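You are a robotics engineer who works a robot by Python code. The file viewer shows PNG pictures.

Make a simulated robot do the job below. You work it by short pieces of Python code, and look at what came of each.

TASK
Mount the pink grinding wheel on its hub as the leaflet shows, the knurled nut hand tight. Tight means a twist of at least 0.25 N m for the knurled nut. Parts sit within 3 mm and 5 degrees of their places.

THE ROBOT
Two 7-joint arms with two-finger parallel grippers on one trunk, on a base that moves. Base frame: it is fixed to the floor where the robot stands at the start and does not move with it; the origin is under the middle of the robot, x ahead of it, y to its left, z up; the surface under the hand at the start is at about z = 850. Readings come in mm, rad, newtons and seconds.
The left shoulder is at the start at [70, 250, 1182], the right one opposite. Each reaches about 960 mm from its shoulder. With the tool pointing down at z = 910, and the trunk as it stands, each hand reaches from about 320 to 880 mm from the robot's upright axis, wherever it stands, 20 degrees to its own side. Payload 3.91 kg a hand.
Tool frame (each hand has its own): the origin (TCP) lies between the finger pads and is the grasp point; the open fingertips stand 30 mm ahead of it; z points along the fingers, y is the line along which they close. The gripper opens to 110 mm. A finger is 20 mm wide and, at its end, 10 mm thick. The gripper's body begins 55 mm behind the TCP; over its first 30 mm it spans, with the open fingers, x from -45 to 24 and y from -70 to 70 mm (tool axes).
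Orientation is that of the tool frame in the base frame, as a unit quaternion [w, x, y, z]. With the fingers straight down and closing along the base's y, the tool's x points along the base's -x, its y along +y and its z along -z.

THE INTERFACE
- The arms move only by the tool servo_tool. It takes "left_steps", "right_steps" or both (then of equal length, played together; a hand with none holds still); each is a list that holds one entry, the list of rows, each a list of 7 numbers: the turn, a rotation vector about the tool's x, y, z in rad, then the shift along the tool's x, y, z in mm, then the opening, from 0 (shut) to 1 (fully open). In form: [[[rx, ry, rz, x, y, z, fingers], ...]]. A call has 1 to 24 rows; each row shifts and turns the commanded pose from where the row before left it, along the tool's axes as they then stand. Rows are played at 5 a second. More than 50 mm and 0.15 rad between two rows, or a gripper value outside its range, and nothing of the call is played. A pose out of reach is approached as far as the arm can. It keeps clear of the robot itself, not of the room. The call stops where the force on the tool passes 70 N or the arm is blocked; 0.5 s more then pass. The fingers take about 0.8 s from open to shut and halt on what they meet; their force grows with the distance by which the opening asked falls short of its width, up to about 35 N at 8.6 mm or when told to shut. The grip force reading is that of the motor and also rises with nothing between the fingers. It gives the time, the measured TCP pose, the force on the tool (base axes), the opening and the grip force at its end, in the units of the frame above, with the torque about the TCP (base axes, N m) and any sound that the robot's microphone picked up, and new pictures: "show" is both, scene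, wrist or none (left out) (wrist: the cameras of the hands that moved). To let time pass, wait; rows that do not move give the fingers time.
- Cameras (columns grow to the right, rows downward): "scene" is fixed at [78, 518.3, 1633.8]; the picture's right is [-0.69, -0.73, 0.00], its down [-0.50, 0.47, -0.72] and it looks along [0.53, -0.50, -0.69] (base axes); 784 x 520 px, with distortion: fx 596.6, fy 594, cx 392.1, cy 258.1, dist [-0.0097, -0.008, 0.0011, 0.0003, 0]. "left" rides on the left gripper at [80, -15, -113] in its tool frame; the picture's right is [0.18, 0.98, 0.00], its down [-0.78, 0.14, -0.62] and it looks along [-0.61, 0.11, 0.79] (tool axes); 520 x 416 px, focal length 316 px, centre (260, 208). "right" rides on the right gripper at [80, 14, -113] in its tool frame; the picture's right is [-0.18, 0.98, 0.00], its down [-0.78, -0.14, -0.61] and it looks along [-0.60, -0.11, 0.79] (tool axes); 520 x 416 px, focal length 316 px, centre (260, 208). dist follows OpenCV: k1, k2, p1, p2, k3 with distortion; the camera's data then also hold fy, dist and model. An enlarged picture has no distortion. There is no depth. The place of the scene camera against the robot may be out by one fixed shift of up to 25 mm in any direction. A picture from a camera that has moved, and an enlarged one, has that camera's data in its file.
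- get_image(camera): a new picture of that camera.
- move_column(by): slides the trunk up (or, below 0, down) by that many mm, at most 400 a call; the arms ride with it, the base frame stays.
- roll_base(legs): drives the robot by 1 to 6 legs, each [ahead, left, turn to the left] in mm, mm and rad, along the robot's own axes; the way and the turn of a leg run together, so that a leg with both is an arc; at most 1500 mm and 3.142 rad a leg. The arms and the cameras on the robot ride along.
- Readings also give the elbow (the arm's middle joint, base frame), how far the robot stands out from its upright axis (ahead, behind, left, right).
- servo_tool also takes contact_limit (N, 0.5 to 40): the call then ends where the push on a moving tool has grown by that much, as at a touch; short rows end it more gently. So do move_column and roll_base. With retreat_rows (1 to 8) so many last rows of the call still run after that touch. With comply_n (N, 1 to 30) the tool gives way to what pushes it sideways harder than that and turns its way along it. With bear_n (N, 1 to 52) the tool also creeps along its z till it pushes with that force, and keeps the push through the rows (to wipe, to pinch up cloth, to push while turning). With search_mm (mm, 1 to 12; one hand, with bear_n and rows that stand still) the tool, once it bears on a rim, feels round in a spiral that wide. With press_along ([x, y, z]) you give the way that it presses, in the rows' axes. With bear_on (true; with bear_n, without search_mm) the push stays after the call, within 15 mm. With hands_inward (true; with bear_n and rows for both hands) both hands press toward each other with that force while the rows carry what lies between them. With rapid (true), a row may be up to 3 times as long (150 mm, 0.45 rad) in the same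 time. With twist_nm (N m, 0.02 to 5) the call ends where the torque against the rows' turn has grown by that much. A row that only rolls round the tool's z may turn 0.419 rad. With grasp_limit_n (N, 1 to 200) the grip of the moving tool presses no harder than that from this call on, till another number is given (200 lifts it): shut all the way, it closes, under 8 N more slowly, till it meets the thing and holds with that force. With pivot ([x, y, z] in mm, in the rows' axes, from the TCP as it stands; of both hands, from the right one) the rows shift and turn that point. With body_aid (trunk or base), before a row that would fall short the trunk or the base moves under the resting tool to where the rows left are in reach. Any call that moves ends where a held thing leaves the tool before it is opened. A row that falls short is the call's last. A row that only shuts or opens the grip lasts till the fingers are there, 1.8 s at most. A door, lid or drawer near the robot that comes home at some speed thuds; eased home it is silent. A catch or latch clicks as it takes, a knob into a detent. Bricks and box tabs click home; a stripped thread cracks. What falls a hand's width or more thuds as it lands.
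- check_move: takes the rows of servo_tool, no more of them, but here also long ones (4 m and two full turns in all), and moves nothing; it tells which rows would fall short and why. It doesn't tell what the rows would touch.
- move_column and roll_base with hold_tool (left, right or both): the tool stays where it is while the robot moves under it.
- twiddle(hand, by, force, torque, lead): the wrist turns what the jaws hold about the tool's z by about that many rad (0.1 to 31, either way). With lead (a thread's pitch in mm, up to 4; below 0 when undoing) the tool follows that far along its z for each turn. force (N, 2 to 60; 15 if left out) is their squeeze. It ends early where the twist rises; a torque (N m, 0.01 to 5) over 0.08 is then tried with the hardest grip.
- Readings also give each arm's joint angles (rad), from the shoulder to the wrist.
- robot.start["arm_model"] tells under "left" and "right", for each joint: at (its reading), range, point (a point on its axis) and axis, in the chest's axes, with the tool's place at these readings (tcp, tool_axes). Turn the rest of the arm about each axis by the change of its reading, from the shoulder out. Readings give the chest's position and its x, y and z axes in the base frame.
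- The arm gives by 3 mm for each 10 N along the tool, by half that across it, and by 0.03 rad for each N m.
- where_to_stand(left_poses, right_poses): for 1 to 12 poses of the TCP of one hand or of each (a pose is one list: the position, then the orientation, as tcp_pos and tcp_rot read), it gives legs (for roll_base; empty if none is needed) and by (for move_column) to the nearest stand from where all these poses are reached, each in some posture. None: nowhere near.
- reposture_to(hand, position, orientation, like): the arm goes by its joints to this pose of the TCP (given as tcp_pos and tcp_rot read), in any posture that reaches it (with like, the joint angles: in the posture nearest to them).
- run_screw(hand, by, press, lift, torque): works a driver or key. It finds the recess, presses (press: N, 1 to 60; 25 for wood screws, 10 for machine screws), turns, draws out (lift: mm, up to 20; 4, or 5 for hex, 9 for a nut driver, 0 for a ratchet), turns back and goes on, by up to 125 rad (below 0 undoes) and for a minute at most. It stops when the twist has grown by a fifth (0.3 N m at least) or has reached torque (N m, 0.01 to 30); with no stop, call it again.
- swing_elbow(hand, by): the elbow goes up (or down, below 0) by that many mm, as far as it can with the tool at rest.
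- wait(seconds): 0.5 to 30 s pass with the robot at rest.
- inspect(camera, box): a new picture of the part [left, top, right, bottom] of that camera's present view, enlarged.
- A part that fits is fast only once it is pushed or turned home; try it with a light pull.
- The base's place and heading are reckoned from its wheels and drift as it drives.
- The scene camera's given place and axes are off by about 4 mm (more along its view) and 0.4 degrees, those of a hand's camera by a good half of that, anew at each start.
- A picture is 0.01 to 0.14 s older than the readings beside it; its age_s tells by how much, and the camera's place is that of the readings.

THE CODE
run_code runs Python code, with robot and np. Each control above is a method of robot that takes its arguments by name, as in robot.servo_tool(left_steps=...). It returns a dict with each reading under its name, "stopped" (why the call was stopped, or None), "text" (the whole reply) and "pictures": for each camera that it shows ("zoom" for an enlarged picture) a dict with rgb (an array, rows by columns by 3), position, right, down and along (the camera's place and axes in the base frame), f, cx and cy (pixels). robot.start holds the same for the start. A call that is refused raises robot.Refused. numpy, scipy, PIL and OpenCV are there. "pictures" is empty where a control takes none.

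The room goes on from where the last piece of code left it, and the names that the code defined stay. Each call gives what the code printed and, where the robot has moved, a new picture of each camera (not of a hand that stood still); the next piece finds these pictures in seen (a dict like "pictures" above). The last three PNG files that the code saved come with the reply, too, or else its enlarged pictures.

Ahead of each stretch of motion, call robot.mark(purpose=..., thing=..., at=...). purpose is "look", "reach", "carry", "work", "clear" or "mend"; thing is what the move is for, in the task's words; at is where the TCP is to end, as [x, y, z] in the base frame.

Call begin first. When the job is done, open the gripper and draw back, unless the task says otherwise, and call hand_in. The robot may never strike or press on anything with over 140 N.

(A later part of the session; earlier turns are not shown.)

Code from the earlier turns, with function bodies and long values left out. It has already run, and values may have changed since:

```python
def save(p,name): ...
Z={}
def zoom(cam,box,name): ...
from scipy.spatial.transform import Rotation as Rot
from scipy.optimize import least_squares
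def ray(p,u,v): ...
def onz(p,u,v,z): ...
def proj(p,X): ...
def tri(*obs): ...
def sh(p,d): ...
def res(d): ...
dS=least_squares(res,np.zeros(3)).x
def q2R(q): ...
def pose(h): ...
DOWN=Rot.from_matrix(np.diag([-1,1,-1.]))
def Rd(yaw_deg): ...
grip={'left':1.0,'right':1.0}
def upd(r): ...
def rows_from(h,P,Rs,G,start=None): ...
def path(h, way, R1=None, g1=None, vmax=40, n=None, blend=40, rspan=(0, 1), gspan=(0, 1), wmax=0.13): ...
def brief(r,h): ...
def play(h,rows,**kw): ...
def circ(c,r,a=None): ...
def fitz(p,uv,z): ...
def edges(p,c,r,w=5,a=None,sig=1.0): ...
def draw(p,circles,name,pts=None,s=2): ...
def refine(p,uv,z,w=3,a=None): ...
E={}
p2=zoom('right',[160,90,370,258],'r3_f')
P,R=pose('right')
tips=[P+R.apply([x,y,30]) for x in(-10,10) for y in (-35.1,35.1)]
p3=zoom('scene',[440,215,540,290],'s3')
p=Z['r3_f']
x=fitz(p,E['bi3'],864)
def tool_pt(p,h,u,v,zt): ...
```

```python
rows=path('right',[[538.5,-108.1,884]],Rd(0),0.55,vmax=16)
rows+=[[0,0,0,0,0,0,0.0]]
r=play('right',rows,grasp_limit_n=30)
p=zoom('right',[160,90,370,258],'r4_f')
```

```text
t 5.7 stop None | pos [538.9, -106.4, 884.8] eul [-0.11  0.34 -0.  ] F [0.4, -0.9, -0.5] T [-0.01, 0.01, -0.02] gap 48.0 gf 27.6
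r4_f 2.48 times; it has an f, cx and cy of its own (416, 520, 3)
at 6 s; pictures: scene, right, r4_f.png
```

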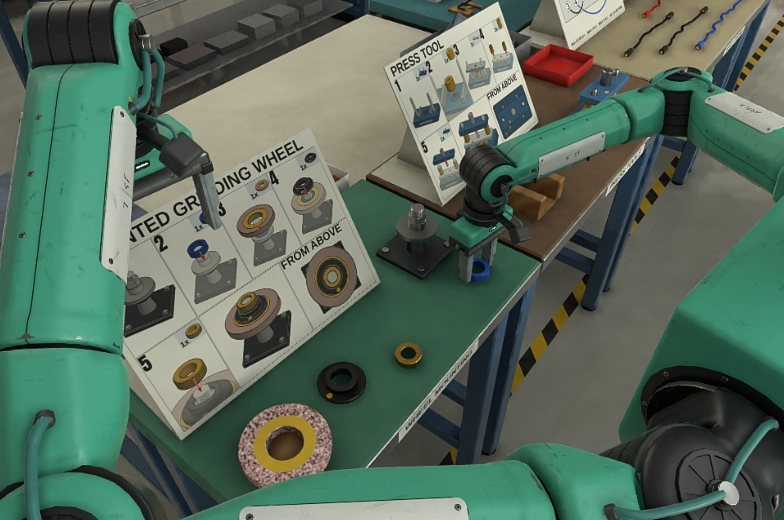

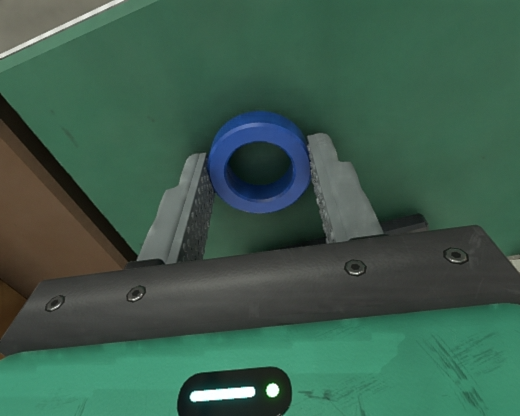

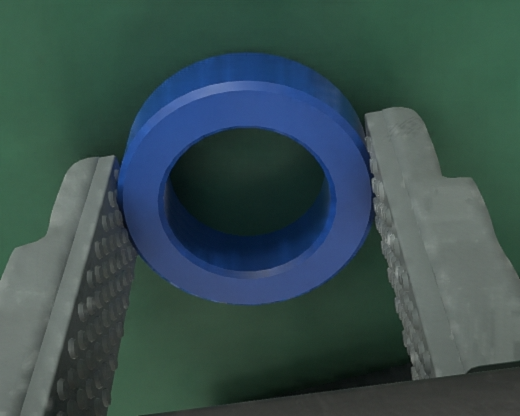

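```python
p=Z['r4_f']
E['bi4']=refine(p,[(160,195),(246,125),(335,198),(248,279)],866,2)
for z in (864,865,866,867): print(z,fitz(p,E['bi4'],z))
p=Z['r2_hub']
E['hf2']=refine(p,[(97,215),(280,55),(180,325),(135,115),(410,272)],920,3,a=np.r_[np.arange(170,335,3),np.arange(40,60,3)])
p1=Z['r_hub']
E['ht1']=refine(p1,[(238,290),(282,250),(325,288),(282,329)],960,2)
for z in (914,916,918,920,922): print('hubfl',z,fitz(Z['r_hub'],E['hf1'],z),fitz(Z['r2_hub'],E['hf2'],z))
for z in (958,960,962,964,966): print('top',z,fitz(Z['r_hub'],E['ht1'],z),fitz(Z['r2_hub'],E['ht2'],z))
# scene: re-anchor on bush
Sx=Z['s_hub']
E['sb']=refine(sh(Sx,dS),[(634,415),(685,378),(739,418),(686,454)],866,2)
E['shf']=refine(sh(Sx,dS),[(225,180),(464,182),(345,257),(270,120),(420,122)],920,3,a=np.arange(20,260,3))
E['sht']=refine(sh(Sx,dS),[(313,71),(347,49),(381,71),(347,93)],963,2)
def res(x):
    q=sh(Sx,x[:3]); a=fitz(q,E['sb'],866); b=fitz(q,E['shf'],x[3]); c=fitz(q,E['sht'],x[4])
    b2=fitz(Z['r2_hub'],E['hf2'],x[3]); c2=fitz(Z['r2_hub'],E['ht2'],x[4]);b1=fitz(Z['r_hub'],E['hf1'],x[3]); c1=fitz(Z['r_hub'],E['ht1'],x[4])
    H=x[5:7]
    return np.r_[a[:2]-[537.3,-107.6],b[:2]-H,c[:2]-H,b2[:2]-H,c2[:2]-H,b1[:2]-H,c1[:2]-H,(x[:3]-dS)*0.05]
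s=least_squares(res,[*dS,920,963,650,-66],diff_step=None,x_scale=1,jac='3-point'); print(s.x,s.fun)
dS2=s.x[:3]; H=s.x[5:7]; zf,zt=s.x[3:5]
q=sh(Sx,dS2); print(fitz(q,E['sb'],866),fitz(q,E['shf'],zf),fitz(q,E['sht'],zt))
draw(q,[([*H,zf],38),([*H,zf],16),([*H,zf+16],16),([*H,zf+30],16),([*H,zt],10.5),([*H,zf-8],38)],'o1')
```

```text
864 [ 538.45 -108.37   17.51    0.07]
865 [ 537.85 -108.26   17.38    0.07]
866 [ 537.25 -108.14   17.25    0.07]
867 [ 536.65 -108.03   17.12    0.07]
hubfl 914 [652.63 -65.63  38.52   0.06] [654.26 -66.41  38.83   0.04]
hubfl 916 [651.68 -65.64  38.33   0.06] [652.77 -66.56  38.54   0.04]
hubfl 918 [650.73 -65.66  38.14   0.06] [651.28 -66.71  38.25   0.04]
hubfl 920 [649.78 -65.67  37.95   0.06] [649.79 -66.86  37.96   0.04]
hubfl 922 [648.83 -65.69  37.76   0.06] [648.3  -67.01  37.68   0.04]
top 958 [652.51 -65.6   10.59   0.05] [654.31 -66.28  10.74   0.03]
top 960 [651.44 -65.62  10.53   0.05] [652.52 -66.46  10.65   0.03]
top 962 [650.38 -65.63  10.47   0.05] [650.74 -66.64  10.55   0.03]
top 964 [649.31 -65.65  10.41   0.05] [648.96 -66.82  10.46   0.03]
top 966 [648.24 -65.67  10.35   0.05] [647.18 -67.    10.36   0.03]
[ -0.34  16.98  -7.71 918.83 962.07 650.52 -66.17] [-0.07 -0.04 -0.05 -0.08  0.12  0.12  0.14 -0.6   0.16 -0.48 -0.19  0.51 -0.18  0.53  0.08 -0.04 -0.2 ]
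[ 537.23 -107.64   17.08    0.05] [650.47 -66.24  37.9    0.08] [650.64 -66.05  10.6    0.12]
at 6 s; pictures: o1.png
```

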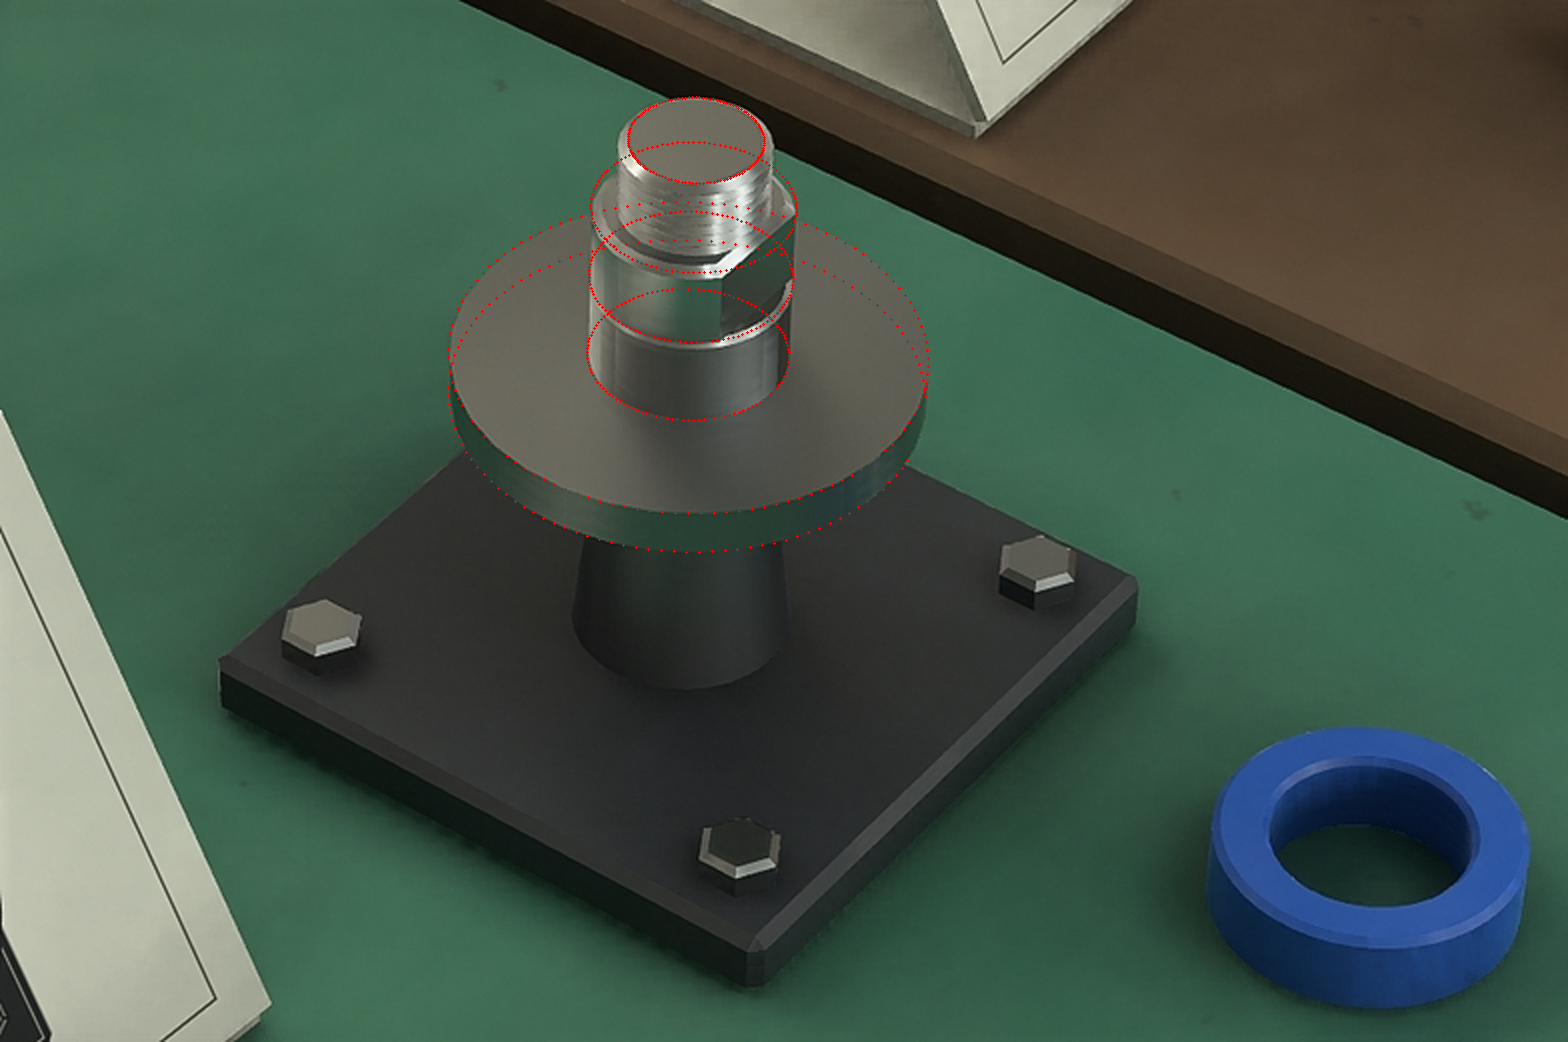

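```python
def camR(p): return Rot.from_matrix(np.c_[p['right'],p['down'],p['along']])
MO={}
for h in ('left','right'):
    p=robot.start['pictures'][h]; P=np.array(robot.start[h+'_tcp_pos']);R=q2R(robot.start[h+'_tcp_rot'])
    MO[h]=(R.inv().apply(p['position']-P),R.inv()*camR(p)); print(h,MO[h][0],np.round(MO[h][1].as_matrix().T,4).tolist())
def toolpose(p,h):
    R=camR(p)*MO[h][1].inv(); return np.array(p['position'])-R.apply(MO[h][0]),R
def intool(p,h):
    q=dict(p); M=MO[h][1].as_matrix(); q.update(position=MO[h][0],right=M[:,0],down=M[:,1],along=M[:,2]); return q
for k in ('r1','r_hub','r2','r2_hub','r3','r3_f','r4_f'):
    P,R=toolpose(Z[k],'right'); print(k,P,(R*DOWN.inv()).as_euler('xyz',degrees=True))
for i in range(2):
    g=robot.get_image(camera='right'); P,R=toolpose(g['pictures']['right'],'right'); print(P,(R*DOWN.inv()).as_euler('xyz',degrees=True))
print(g.keys(),g['text'])
q=intool(Z['r3_f'],'right')
for uv in [(125,329),(182,487),(844,209),(851,385)]: print(onz(q,uv[0]/2,uv[1]/2,30))
for z in (17,18,19,20): print(z,fitz(intool(Z['r4_f'],'right'),E['bi4'],z))
print(robot.check_move(right_steps=[[[0,0,0,0,0,-10,0]]])['text'])
```

```text
left [  79.03  -15.87 -112.37] [[0.1773, 0.9842, -0.0016], [-0.7765, 0.1388, -0.6147], [-0.6047, 0.1102, 0.7888]]
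right [  79.9    16.18 -112.13] [[-0.176, 0.9844, -0.0019], [-0.7768, -0.14, -0.6139], [-0.6046, -0.1066, 0.7894]]
r1 [ 539.4  -85.  1207.8] [-0.11  0.   -0.  ]
r_hub [ 539.4  -85.  1207.8] [-0.11  0.   -0.  ]
r2 [ 534.76 -103.11 1070.98] [-0.04 -0.36 -0.11]
r2_hub [ 534.76 -103.11 1070.98] [-0.04 -0.36 -0.11]
r3 [ 536.36 -109.18  913.16] [ 0.11 -0.02 -0.23]
r3_f [ 536.36 -109.18  913.16] [ 0.11 -0.02 -0.23]
r4_f [ 537.76 -110.04  884.53] [-0.29  0.31 -0.14]
[ 537.76 -110.04  884.53] [-0.29  0.31 -0.14]
[ 537.76 -110.04  884.53] [-0.29  0.31 -0.14]
dict_keys(['stopped', 'text', 'taken', 'pictures']) taken
[ 10.2  -34.36  30.  ]
[ -9.57 -34.41  30.  ]
[10.41 38.36 30.  ]
[-9.55 38.27 30.  ]
17 [ 1.32  2.19 17.07  0.06]
18 [ 0.71  2.09 17.2   0.06]
19 [ 0.1   1.98 17.33  0.06]
20 [-0.51  1.87 17.46  0.06]
every row is in reach
at 6 s; pictures: scene
```

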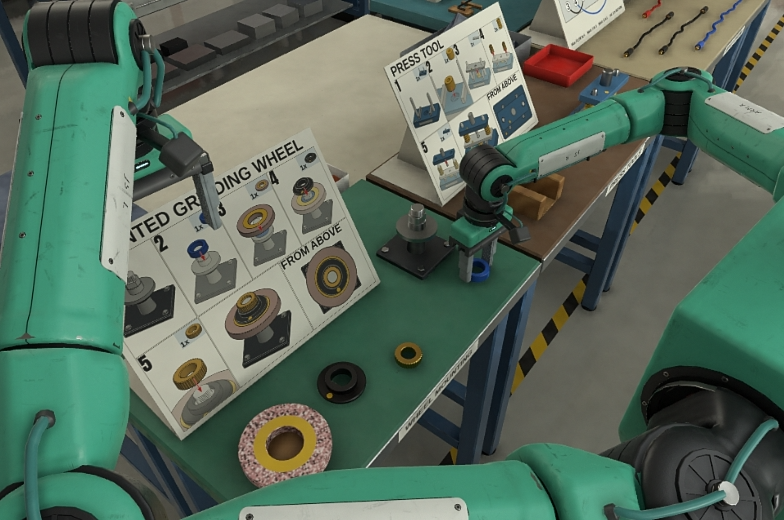

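```python
MO['right']=(np.array([80,14,-113.]),MO['right'][1]); MO['left']=(np.array([80,-15,-113.]),MO['left'][1])
est={'right':(np.array([538.5,-107.3,883.9]),Rot.from_euler('xyz',[-0.17,0.1,-0.06],degrees=True)*DOWN),
     'left':(np.array([569.8,395.0,1233.9]),q2R(robot.start['left_tcp_rot']))}
def pose(h): return est[h]
def fuse(h,r,rows=None,K=0.4):
    p,R=est[h]
    for w in (rows or []): p=p+R.apply(w[3:6]); R=R*Rot.from_rotvec(w[:3])
    pic=robot.get_image(camera=h)['pictures'][h]; pc,Rc=toolpose(pic,h)
    pm=(pc+np.array(r[h+'_tcp_pos']))/2; Rm=Rot.concatenate([Rc,q2R(r[h+'_tcp_rot'])]).mean()
    dp=pm-p; dr=(Rm*R.inv()).as_rotvec()
    if rows is None or r['stopped'] or np.linalg.norm(dp)>2.5: K=1
    Kr=1 if np.linalg.norm(dr)>0.01 else 0.4
    est[h]=(p+K*dp,Rot.from_rotvec(Kr*dr)*R)
    print(' est',est[h][0],(est[h][1]*DOWN.inv()).as_euler('xyz',degrees=True),'innov',dp,np.degrees(dr))
def play(h,rows,**kw):
    for i in range(0,len(rows),24):
        r=upd(robot.servo_tool(**{h+'_steps':[rows[i:i+24]]},**kw)); grip[h]=rows[min(i+24,len(rows))-1][6]
        if r['stopped']: break
    brief(r,h); fuse(h,r,rows)
    for k in r:
        if k not in robot.start: print('  ',k,':',r[k])
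    return r
robot.mark(purpose='carry',thing='blue bush',at=[651,-66.5,952])
rows=path('right',[[545,-105,1015],[651,-66.5,1024],[651,-66.5,1003]],Rd(0),blend=70)
r=play('right',rows)
zoom('right',[160,20,380,196],'r5'); zoom('scene',[370,160,480,245],'s5')
```

```text
t 7.9 stop None | pos [650.1, -66.0, 1003.4] eul [-0.11  0.34 -0.  ] F [-0.5, 0.1, 0.5] T [0.04, 0.02, 0.01] gap 48.0 gf 28.1
 est [ 650.8   -66.45 1003.13] [-0.05  0.11 -0.02] innov [-0.51  0.13  0.33] [-0.12  0.27 -0.04]
   right joints allow a turn about the tool's z of : [5.061, -0.873]
r5 2.36 times; it has an f, cx and cy of its own (416, 520, 3)
s5 6.09 times; it has an f, cx and cy of its own (521, 784, 3)
at 8 s; pictures: scene, right, r5.png, s5.png
```

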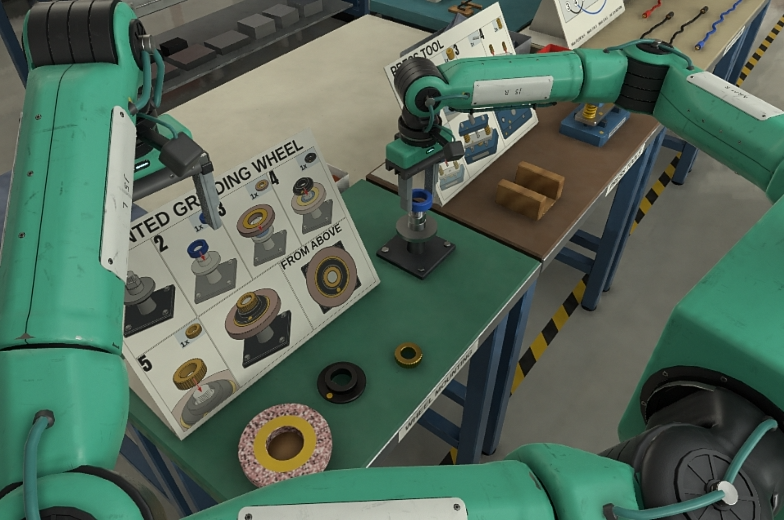

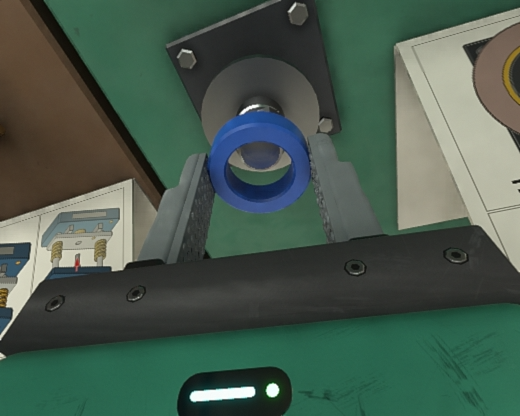

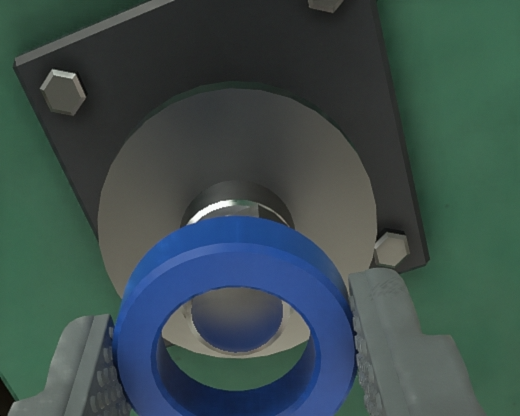

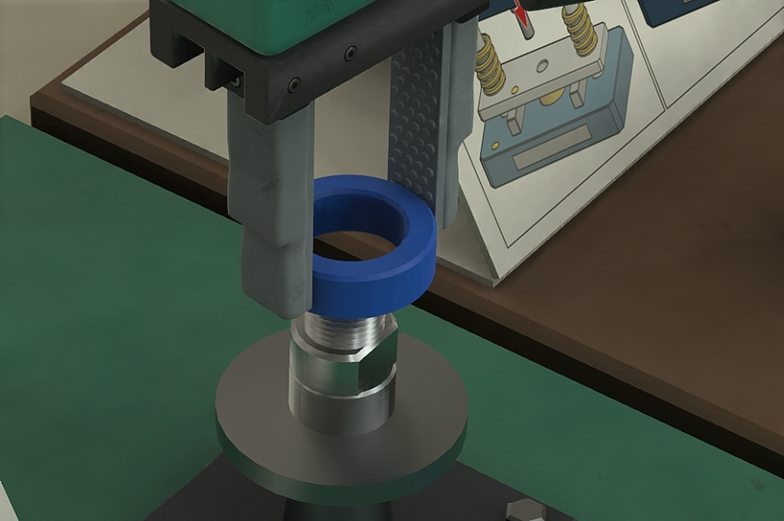

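```python
def atest(p,h):
    P,R=est[h]; q=dict(p); M=(R*MO[h][1]).as_matrix(); q.update(position=P+R.apply(MO[h][0]),right=M[:,0],down=M[:,1],along=M[:,2]); return q
p=atest(Z['r5'],'right')
e=refine(p,[(98,220),(235,88),(377,215),(240,358)],919,3,a=np.r_[np.arange(80,285,3),np.arange(-25,25,3)])
for z in (917,919,921): print(z,fitz(p,e,z))
pb=atest(zoom('right',[160,90,370,258],'r5b'),'right')
e=refine(pb,[(160,195),(246,125),(335,198),(248,279)],986,2)
for z in (985,986,987): print(z,fitz(pb,e,z))
q=sh(Z['s5'],dS2)
e=refine(q,[(355,188),(410,226),(356,262),(318,198),(318,252)],986,2,a=np.arange(110,380,3))
for z in (985,986,987): print(z,fitz(q,e,z))
x=fitz(q,e,986);draw(q,[([x[0],x[1],986],x[2]),([*H,zf],38)],'o1')
```

```text
917 [651.79 -66.51  38.56   0.05]
919 [650.97 -66.37  38.17   0.05]
921 [650.16 -66.23  37.78   0.05]
r5b 2.48 times; it has an f, cx and cy of its own (416, 520, 3)
985 [650.66 -66.64  17.24   0.06]
986 [650.06 -66.53  17.11   0.06]
987 [649.45 -66.42  16.98   0.06]
985 [650.56 -67.13  17.07   0.05]
986 [649.66 -66.19  17.04   0.05]
987 [648.77 -65.25  17.01   0.05]
at 8 s; pictures: r5b.png, o1.png
```

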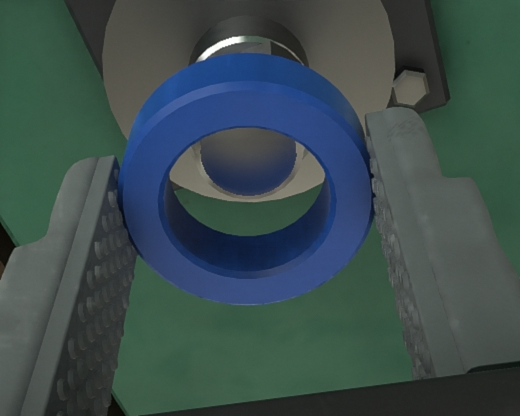

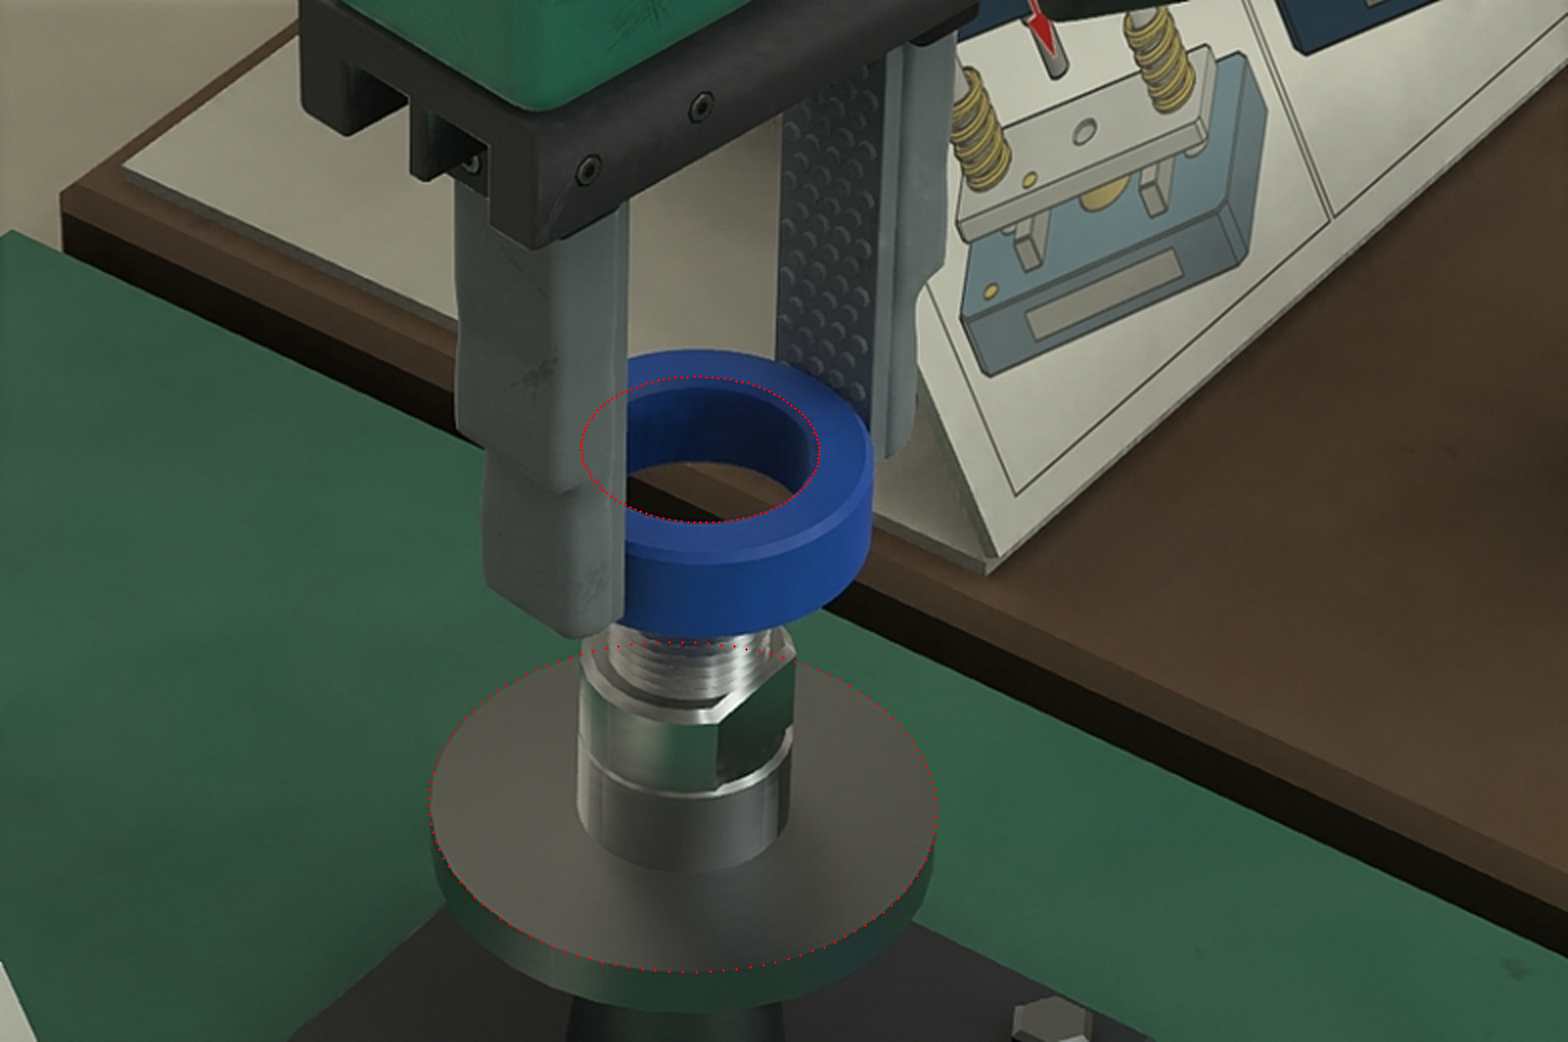

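```python
rows=path('right',[[651.4,-66.3,990],[651.4,-66.3,949.5]],Rd(0),vmax=6,blend=5)
r=play('right',rows,contact_limit=8)
zoom('scene',[370,175,480,255],'s6');
```

```text
t 10.7 stop None | pos [651.1, -68.2, 952.4] eul [0.11 0.11 0.11] F [4.5, 0.5, 5.2] T [-0.05, 0.0, -0.02] gap 48.0 gf 27.1
 est [651.18 -66.92 950.21] [0.01 0.   0.01] innov [-0.55 -1.55  1.79] [0.04 0.   0.02]
   right joints allow a turn about the tool's z of : [5.061, -0.873]
s6 6.47 times; it has an f, cx and cy of its own (521, 784, 3)
at 11 s; pictures: scene, right, s6.png
```

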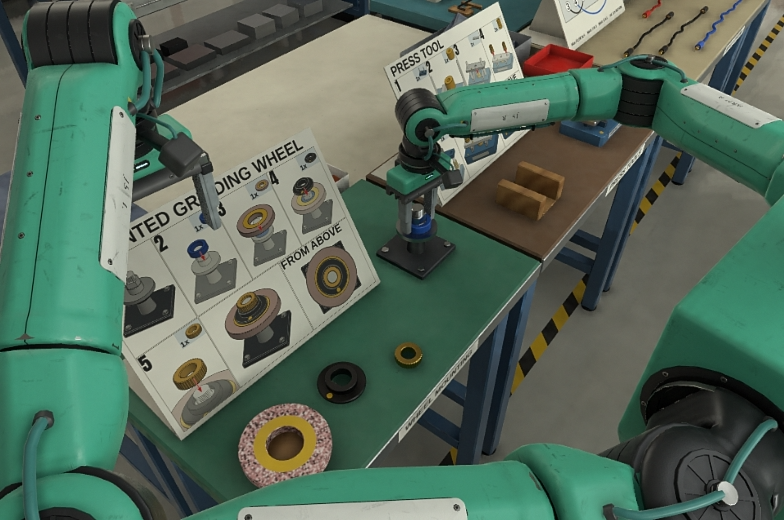

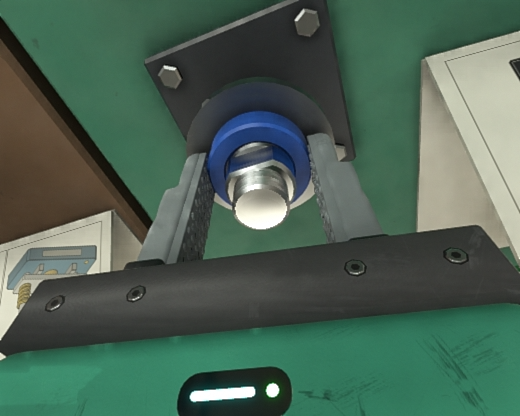

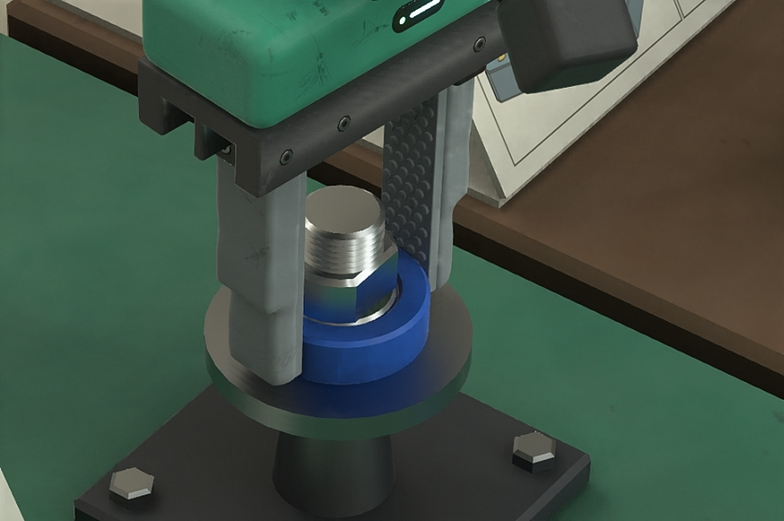

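```python
est['right']=(np.array([651.1,-66.9,951.1]),est['right'][1])
p=atest(zoom('right',[205,135,325,231],'r6'),'right'); Z['r6e']=p; draw(p,[],'o1')
q=sh(Z['s_wh'],dS2)
E['wy']=refine(q,[(204,270),(380,106),(527,235),(350,400)],890,4)
E['wi']=refine(q,[(265,260),(372,159),(466,240),(355,341)],890,3)
E['wo']=refine(q,[(124,290),(400,43),(608,220),(250,85),(540,95)],890,3,a=np.arange(-130,50,3))
lp=Z['l_wh']
for z in (870,880,890,900,910):
    print(z,fitz(q,E['wy'],z),fitz(q,E['wi'],z),fitz(q,E['wo'],z),'left',[onz(lp,*u,z)[:2] for u in [(122,0),(250,37),(385,0)]])
s0=sh(robot.start['pictures']['scene'],dS2)
for n,u in dict(frontright=(541,263),front=(366,468),front2=(460,358),left1=(131,412),left2=(215,500),leafL=(182,439),leafR=(380,283)).items(): print(n,onz(s0,*u,851))
l0=robot.start['pictures']['left']
for n,u in dict(left1=(318,0),left2=(305,130),leafL=(297,65)).items(): print(n,onz(l0,*u,851))
print(robot.start['arm_model'])
```

```text
r6 4.33 times; it has an f, cx and cy of its own (416, 520, 3)
870 [486.51 354.5   43.2    0.06] [486.5  354.4   26.64   0.1 ] [485.65 354.7   64.1    0.07] left [array([537., 338.]), array([538.77, 366.53]), array([526.7 , 394.54])]
880 [481.1  356.89  42.63   0.06] [481.09 356.79  26.29   0.1 ] [480.26 357.09  63.25   0.07] left [array([536.03, 338.87]), array([537.76, 366.8 ]), array([525.94, 394.23])]
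890 [475.69 359.28  42.06   0.06] [475.69 359.18  25.93   0.1 ] [474.86 359.48  62.4    0.07] left [array([535.05, 339.75]), array([536.75, 367.08]), array([525.19, 393.92])]
900 [470.28 361.67  41.49   0.06] [470.28 361.58  25.58   0.09] [469.46 361.87  61.55   0.07] left [array([534.08, 340.62]), array([535.73, 367.35]), array([524.43, 393.6 ])]
910 [464.88 364.06  40.91   0.06] [464.87 363.97  25.23   0.09] [464.07 364.25  60.71   0.07] left [array([533.11, 341.49]), array([534.72, 367.63]), array([523.67, 393.29])]
frontright [ 469.54 -216.24  851.  ]
front [388.91 291.22 851.  ]
front2 [425.89  57.68 851.  ]
left1 [693.66 486.08 851.  ]
left2 [491.97 465.95 851.  ]
leafL [602.02 453.2  851.  ]
leafR [637.35  37.78 851.  ]
left1 [516.09 461.49 851.  ]
left2 [694.83 492.82 851.  ]
leafL [598.71 454.36 851.  ]
{'left': {'at': [1.91759, 1.00374, -1.41267, 1.58074, -1.36432, 2.01219, -2.50228], 'range': [[-1.15192, 2.96706], [-0.40143, 2.56563], [-2.56563, 2.56563], [0.03491, 2.51327], [-2.86234, 2.86234], [-2.00713, 2.00713], [-3.00197, 3.00197]], 'point': [[65.2, 173.2, 0.8], [65.2, 248.8, 0.9], [125.8, 350.0, 23.1], [281.6, 575.5, 83.7], [377.4, 528.4, 138.6], [559.4, 392.7, 247.2], [559.7, 392.8, 192.2]], 'axis': [[0.0, -1.0, -0.001], [-0.3436, -0.001, 0.9391], [-0.5044, -0.8433, -0.1855], [0.4641, -0.0837, -0.8818], [-0.7231, 0.5392, -0.4317], [0.5959, 0.803, 0.0049], [-0.007, -0.0009, 1.0]], 'slides': [False, False, False, False, False, False, False], 'tcp': [560.7, 392.9, 57.2], 'tool_axes': [[-1.0, -0.0009, -0.007], [-0.0009, 1.0, 0.0009], [0.007, 0.0009, -1.0]]}, 'right': {'at': [1.701, 0.44052, -1.16099, 1.7017, -1.37986, 2.01097, -1.81357], 'range': [[-1.15192, 2.96706], [-0.40143, 2.56563], [-2.56563, 2.56563], [0.03491, 2.51327], [-2.86234, 2.86234], [-2.00713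, 2.00713], [-3.00197, 3.00197]], 'point': [[65.2, -175.6, 0.4], [65.2, -251.2, 0.3], [172.8, -302.4, 14.8], [430.5, -405.2, 57.6], [474.5, -307.6, 111.9], [528.5, -86.8, 219.7], [528.8, -86.7, 164.7]], 'axis': [[0.0, -1.0, -0.001], [0.1339, 0.001, -0.991], [0.8964, -0.4265, 0.1206], [-0.2911, -0.3614, 0.8858], [0.2144, 0.8777, 0.4285], [-0.9707, 0.2404, -0.0067], [0.0072, 0.001, -1.0]], 'slides': [False, False, False, False, False, False, False], 'tcp': [529.8, -86.6, 29.7], 'tool_axes': [[-1.0, 0.0, -0.0072], [0.0, 1.0, 0.001], [0.0072, 0.001, -1.0]]}}
at 11 s; pictures: r6.png, o1.png
```

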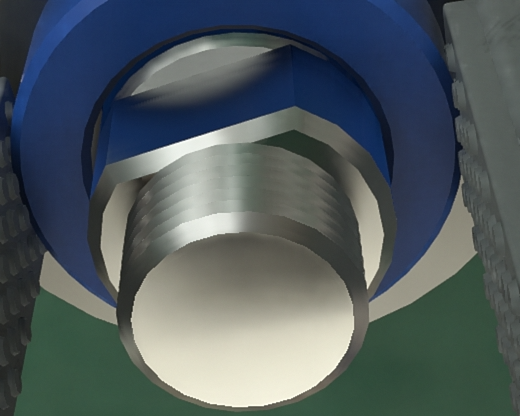

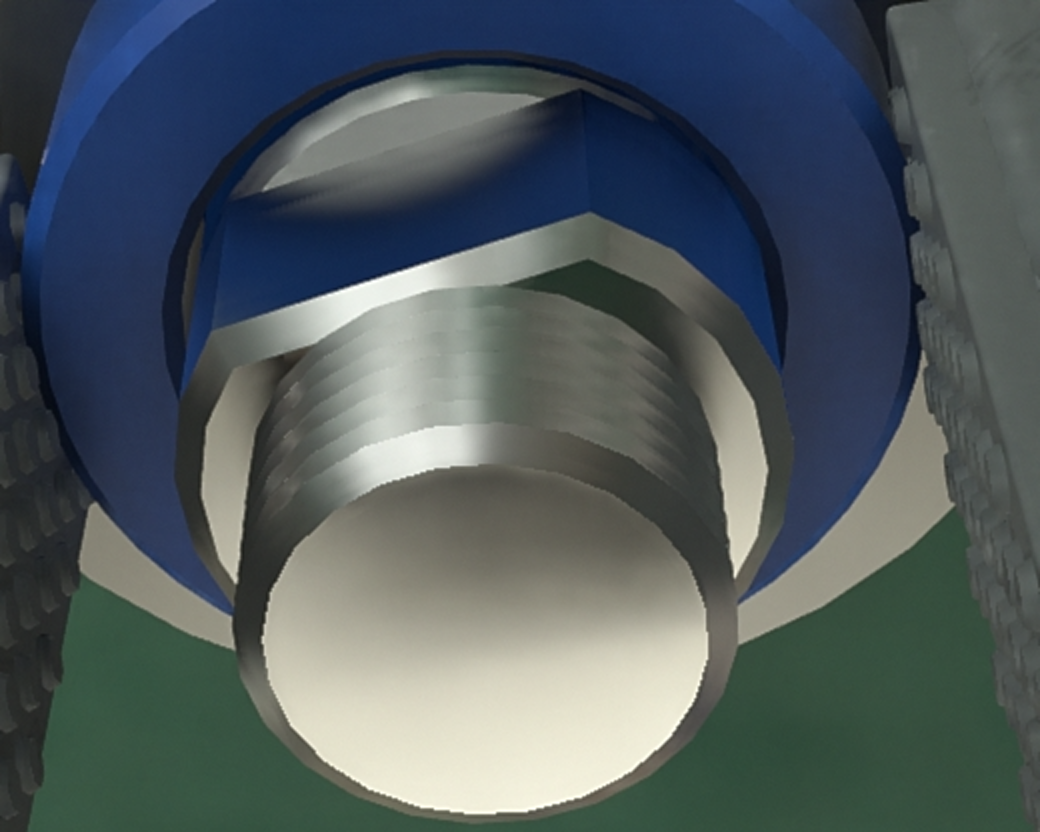

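```python
p=Z['r6e']
a=onz(p,212/2,330/2,948.5);b=onz(p,589/2,211/2,948.5); print(a,b,'flat normal',np.degrees(np.arctan2(*(b-a)[1::-1]))+90)
p=Z['r2_plate']; a=onz(p,50,181,861);b=onz(p,433,55,861); print('plate',np.degrees(np.arctan2(*(b-a)[1::-1]))+90)
robot.mark(purpose='clear',thing='blue bush',at=[610,-95,1140])
rows=[[0,0,0,0,0,0,0.62]]; grip['right']=0.62
rows+=path('right',[[651,-67,1040],[610,-95,1140]],Rd(0),0.62,blend=40)
r=play('right',rows)
q=sh(zoom('scene',[360,195,490,285],'s7'),dS2)
U=proj(q,circ([*H,934.5],17.1,[0,90,180,270])); e=edges(q,[*H,934.5],23.5,4,a=np.arange(40,240,3))
for z in (933,934,935,936): print(z,fitz(q,e,z))
draw(q,[([*H,935],23.5),([*H,920.5],25)],'o1')
```

```text
[638.77 -78.   948.5 ] [635.51 -58.75 948.5 ] flat normal 189.62863004980028
plate 189.25606205377386
t 13.6 stop None | pos [610.8, -93.5, 1138.9] eul [0.11 0.23 0.11] F [0.0, -0.7, 0.1] T [0.0, 0.01, -0.04] gap 68.1 gf 0.0
 est [ 610.07  -94.6  1139.29] [0.02 0.07 0.  ] innov [ 0.17  1.01 -1.78] [0.05 0.17 0.  ]
   right joints allow a turn about the tool's z of : [5.411, -0.873]
s7 5.76 times; it has an f, cx and cy of its own (521, 784, 3)
933 [652.16 -67.81  24.31   0.06]
934 [651.33 -66.94  24.28   0.06]
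935 [650.5  -66.07  24.24   0.06]
936 [649.68 -65.2   24.21   0.06]
at 14 s; pictures: scene, right, s7.png, o1.png
```

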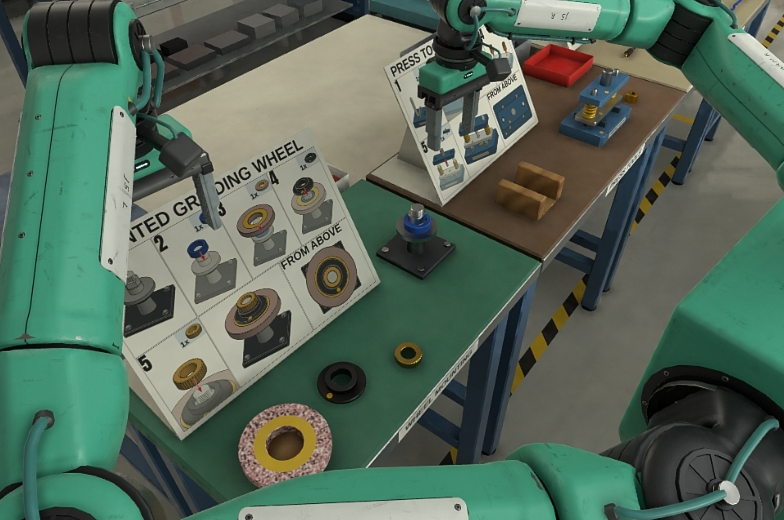

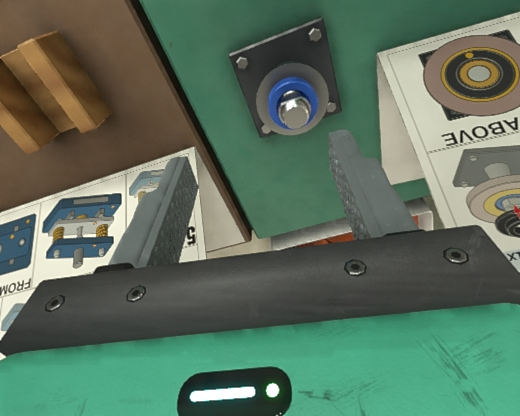

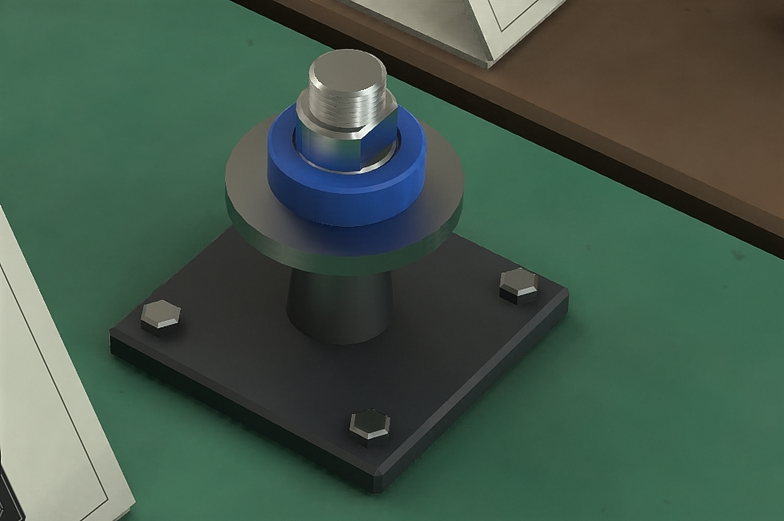

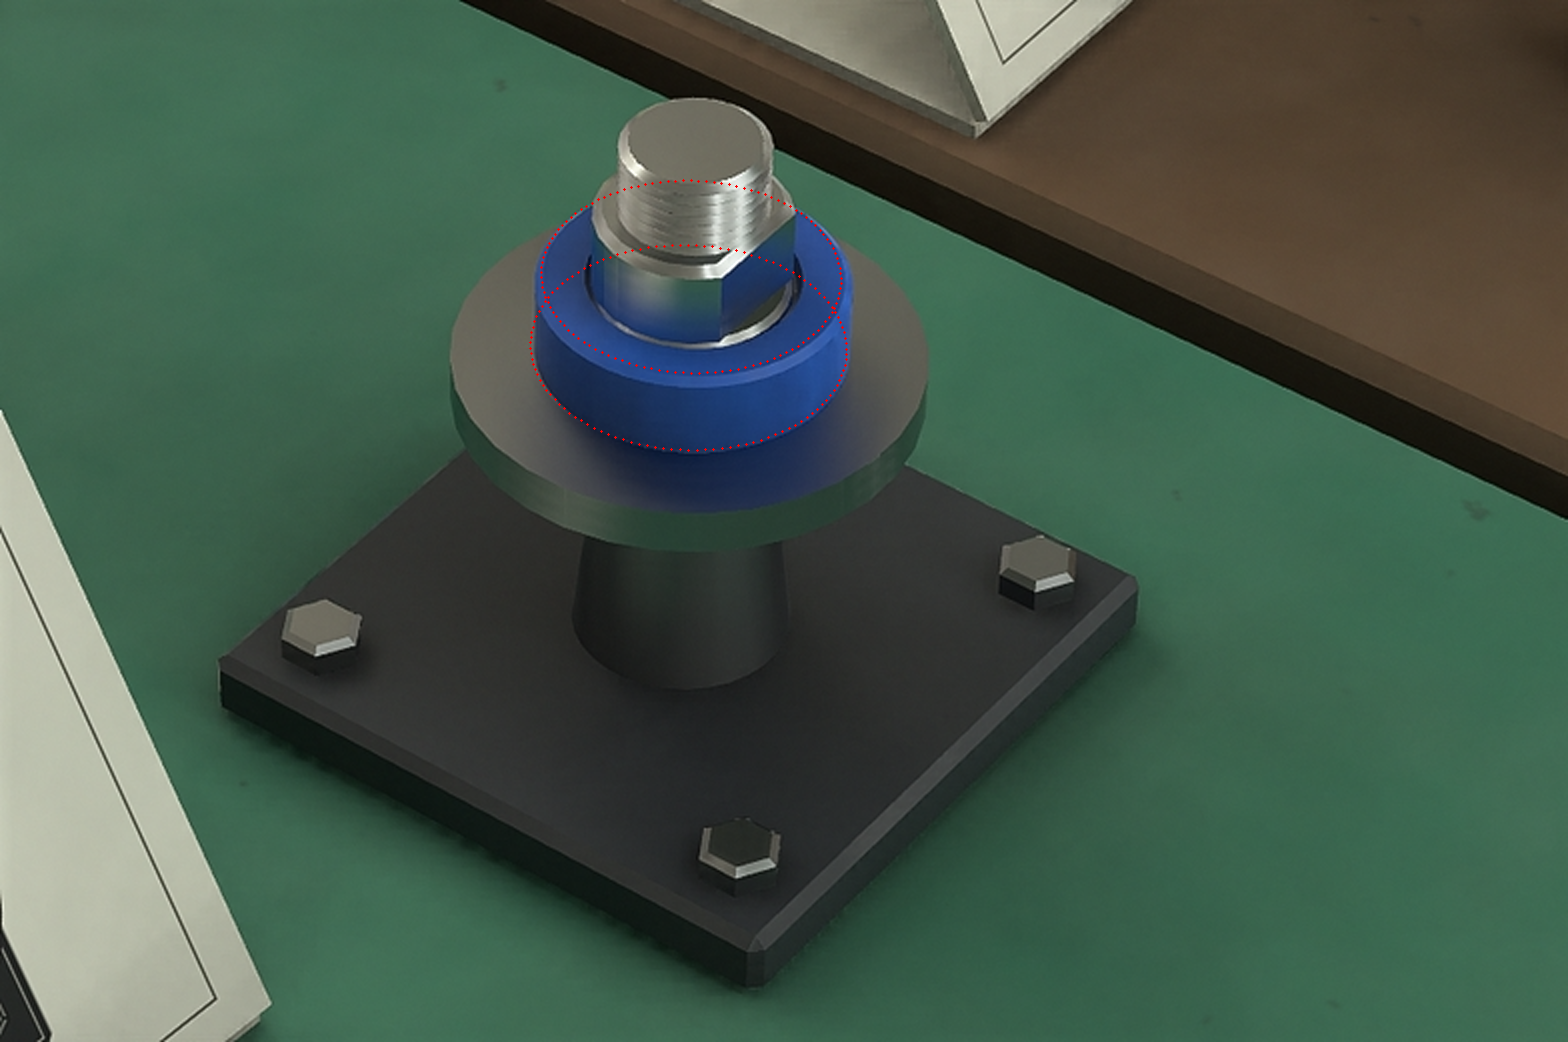

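```python
def Rside(psi,s=1):
    a=np.radians(psi); z=np.array([np.cos(a),np.sin(a),0]); y=np.array([0,0,-1.])*s; return Rot.from_matrix(np.c_[np.cross(y,z),y,z])
def dirv(psi): a=np.radians(psi); return np.array([np.cos(a),np.sin(a),0])
Wc=np.array([475.3,359.3,882]); Hc=np.array([650.8,-66.3,927])
def chk(h,P,Rs):
    rows=rows_from(h,P,Rs,[0.3]*len(P))
    try: return robot.check_move(**{h+'_steps':[rows]})
    except robot.Refused as e: return {'text':'REF '+str(e)}
for s in (1,-1):
  for p1,p2 in [(-75,-20),(-65,-15),(-65,-30),(-5,-15),(9,0)]:
    P=[Wc-dirv(p1)*130,Wc-dirv(p1)*72,Wc-dirv(p1)*72+[0,0,100],Hc-dirv(p2)*72+[0,0,55],Hc-dirv(p2)*72,Hc-dirv(p2)*120]
    c=chk('left',P,[Rside(p1,s)]*3+[Rside(p2,s)]*3); print(s,p1,p2,c['text'])
print(c.keys())
f=sh(Z['s_fl'],dS2); print('flange',onz(f,249,274,867),'nut',onz(f,654,127,865))
```

```text
1 -75 -20 left hand would fall short: row 1, 4, 5, 6 (row 1: joint 7 at its end (1 is at the shoulder); short by 162.0 mm and 0.663 rad; another posture of the arm reaches the last pose; with body_aid the robot looks for a place from which the rows are in reach)
1 -65 -15 left hand would fall short: row 1, 2, 3, 4, 5, 6 (row 1: joint 7 at its end (1 is at the shoulder); short by 151.0 mm and 0.628 rad; another posture of the arm reaches the last pose; with body_aid the robot looks for a place from which the rows are in reach)
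1 -65 -30 left hand would fall short: row 1, 2, 3, 4, 5, 6 (row 1: joint 7 at its end (1 is at the shoulder); short by 151.0 mm and 0.628 rad; another posture of the arm reaches the last pose; with body_aid the robot looks for a place from which the rows are in reach)
1 -5 -15 left hand would fall short: row 1, 2, 3, 4, 5, 6 (row 1: joint 3, 4, 5 at its end (1 is at the shoulder); short by 90.0 mm and 0.436 rad; another posture of the arm reaches the last pose; with body_aid the robot looks for a place from which the rows are in reach)
1 9 0 left hand would fall short: row 1, 2, 3, 4, 5, 6 (row 1: joint 4 at its end (1 is at the shoulder); short by 183.0 mm and 0.942 rad; another posture of the arm reaches the last pose; with body_aid the robot looks for a place from which the rows are in reach)
-1 -75 -20 left hand would fall short: row 1, 2, 3, 4, 5, 6 (row 1: joint 7 at its end (1 is at the shoulder); short by 286.0 mm and 2.199 rad; another posture of the arm reaches the last pose; with body_aid the robot looks for a place from which the rows are in reach)
-1 -65 -15 left hand would fall short: row 1, 2, 3, 4, 5, 6 (row 1: joint 7 at its end (1 is at the shoulder); short by 279.0 mm and 2.025 rad; another posture of the arm reaches the last pose; with body_aid the robot looks for a place from which the rows are in reach)
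-1 -65 -30 left hand would fall short: row 1, 2, 3, 4, 5, 6 (row 1: joint 7 at its end (1 is at the shoulder); short by 279.0 mm and 2.025 rad; another posture of the arm reaches the last pose; with body_aid the robot looks for a place from which the rows are in reach)
-1 -5 -15 left hand would fall short: row 1, 2, 3, 4, 5, 6 (row 1: joint 4 at its end (1 is at the shoulder); short by 219.0 mm and 1.117 rad; another posture of the arm reaches the last pose; with body_aid the robot looks for a place from which the rows are in reach)
-1 9 0 left hand would fall short: row 1, 2, 3, 4 (row 1: joint 4 at its end (1 is at the shoulder); short by 214.0 mm and 1.03 rad; another posture of the arm reaches the last pose; with body_aid the robot looks for a place from which the rows are in reach)
dict_keys(['stopped', 'text', 'left hand would fall short', 'pictures'])
flange [518.42 226.34 867.  ] nut [482.2  118.39 865.  ]
at 14 s; pictures: scene
```

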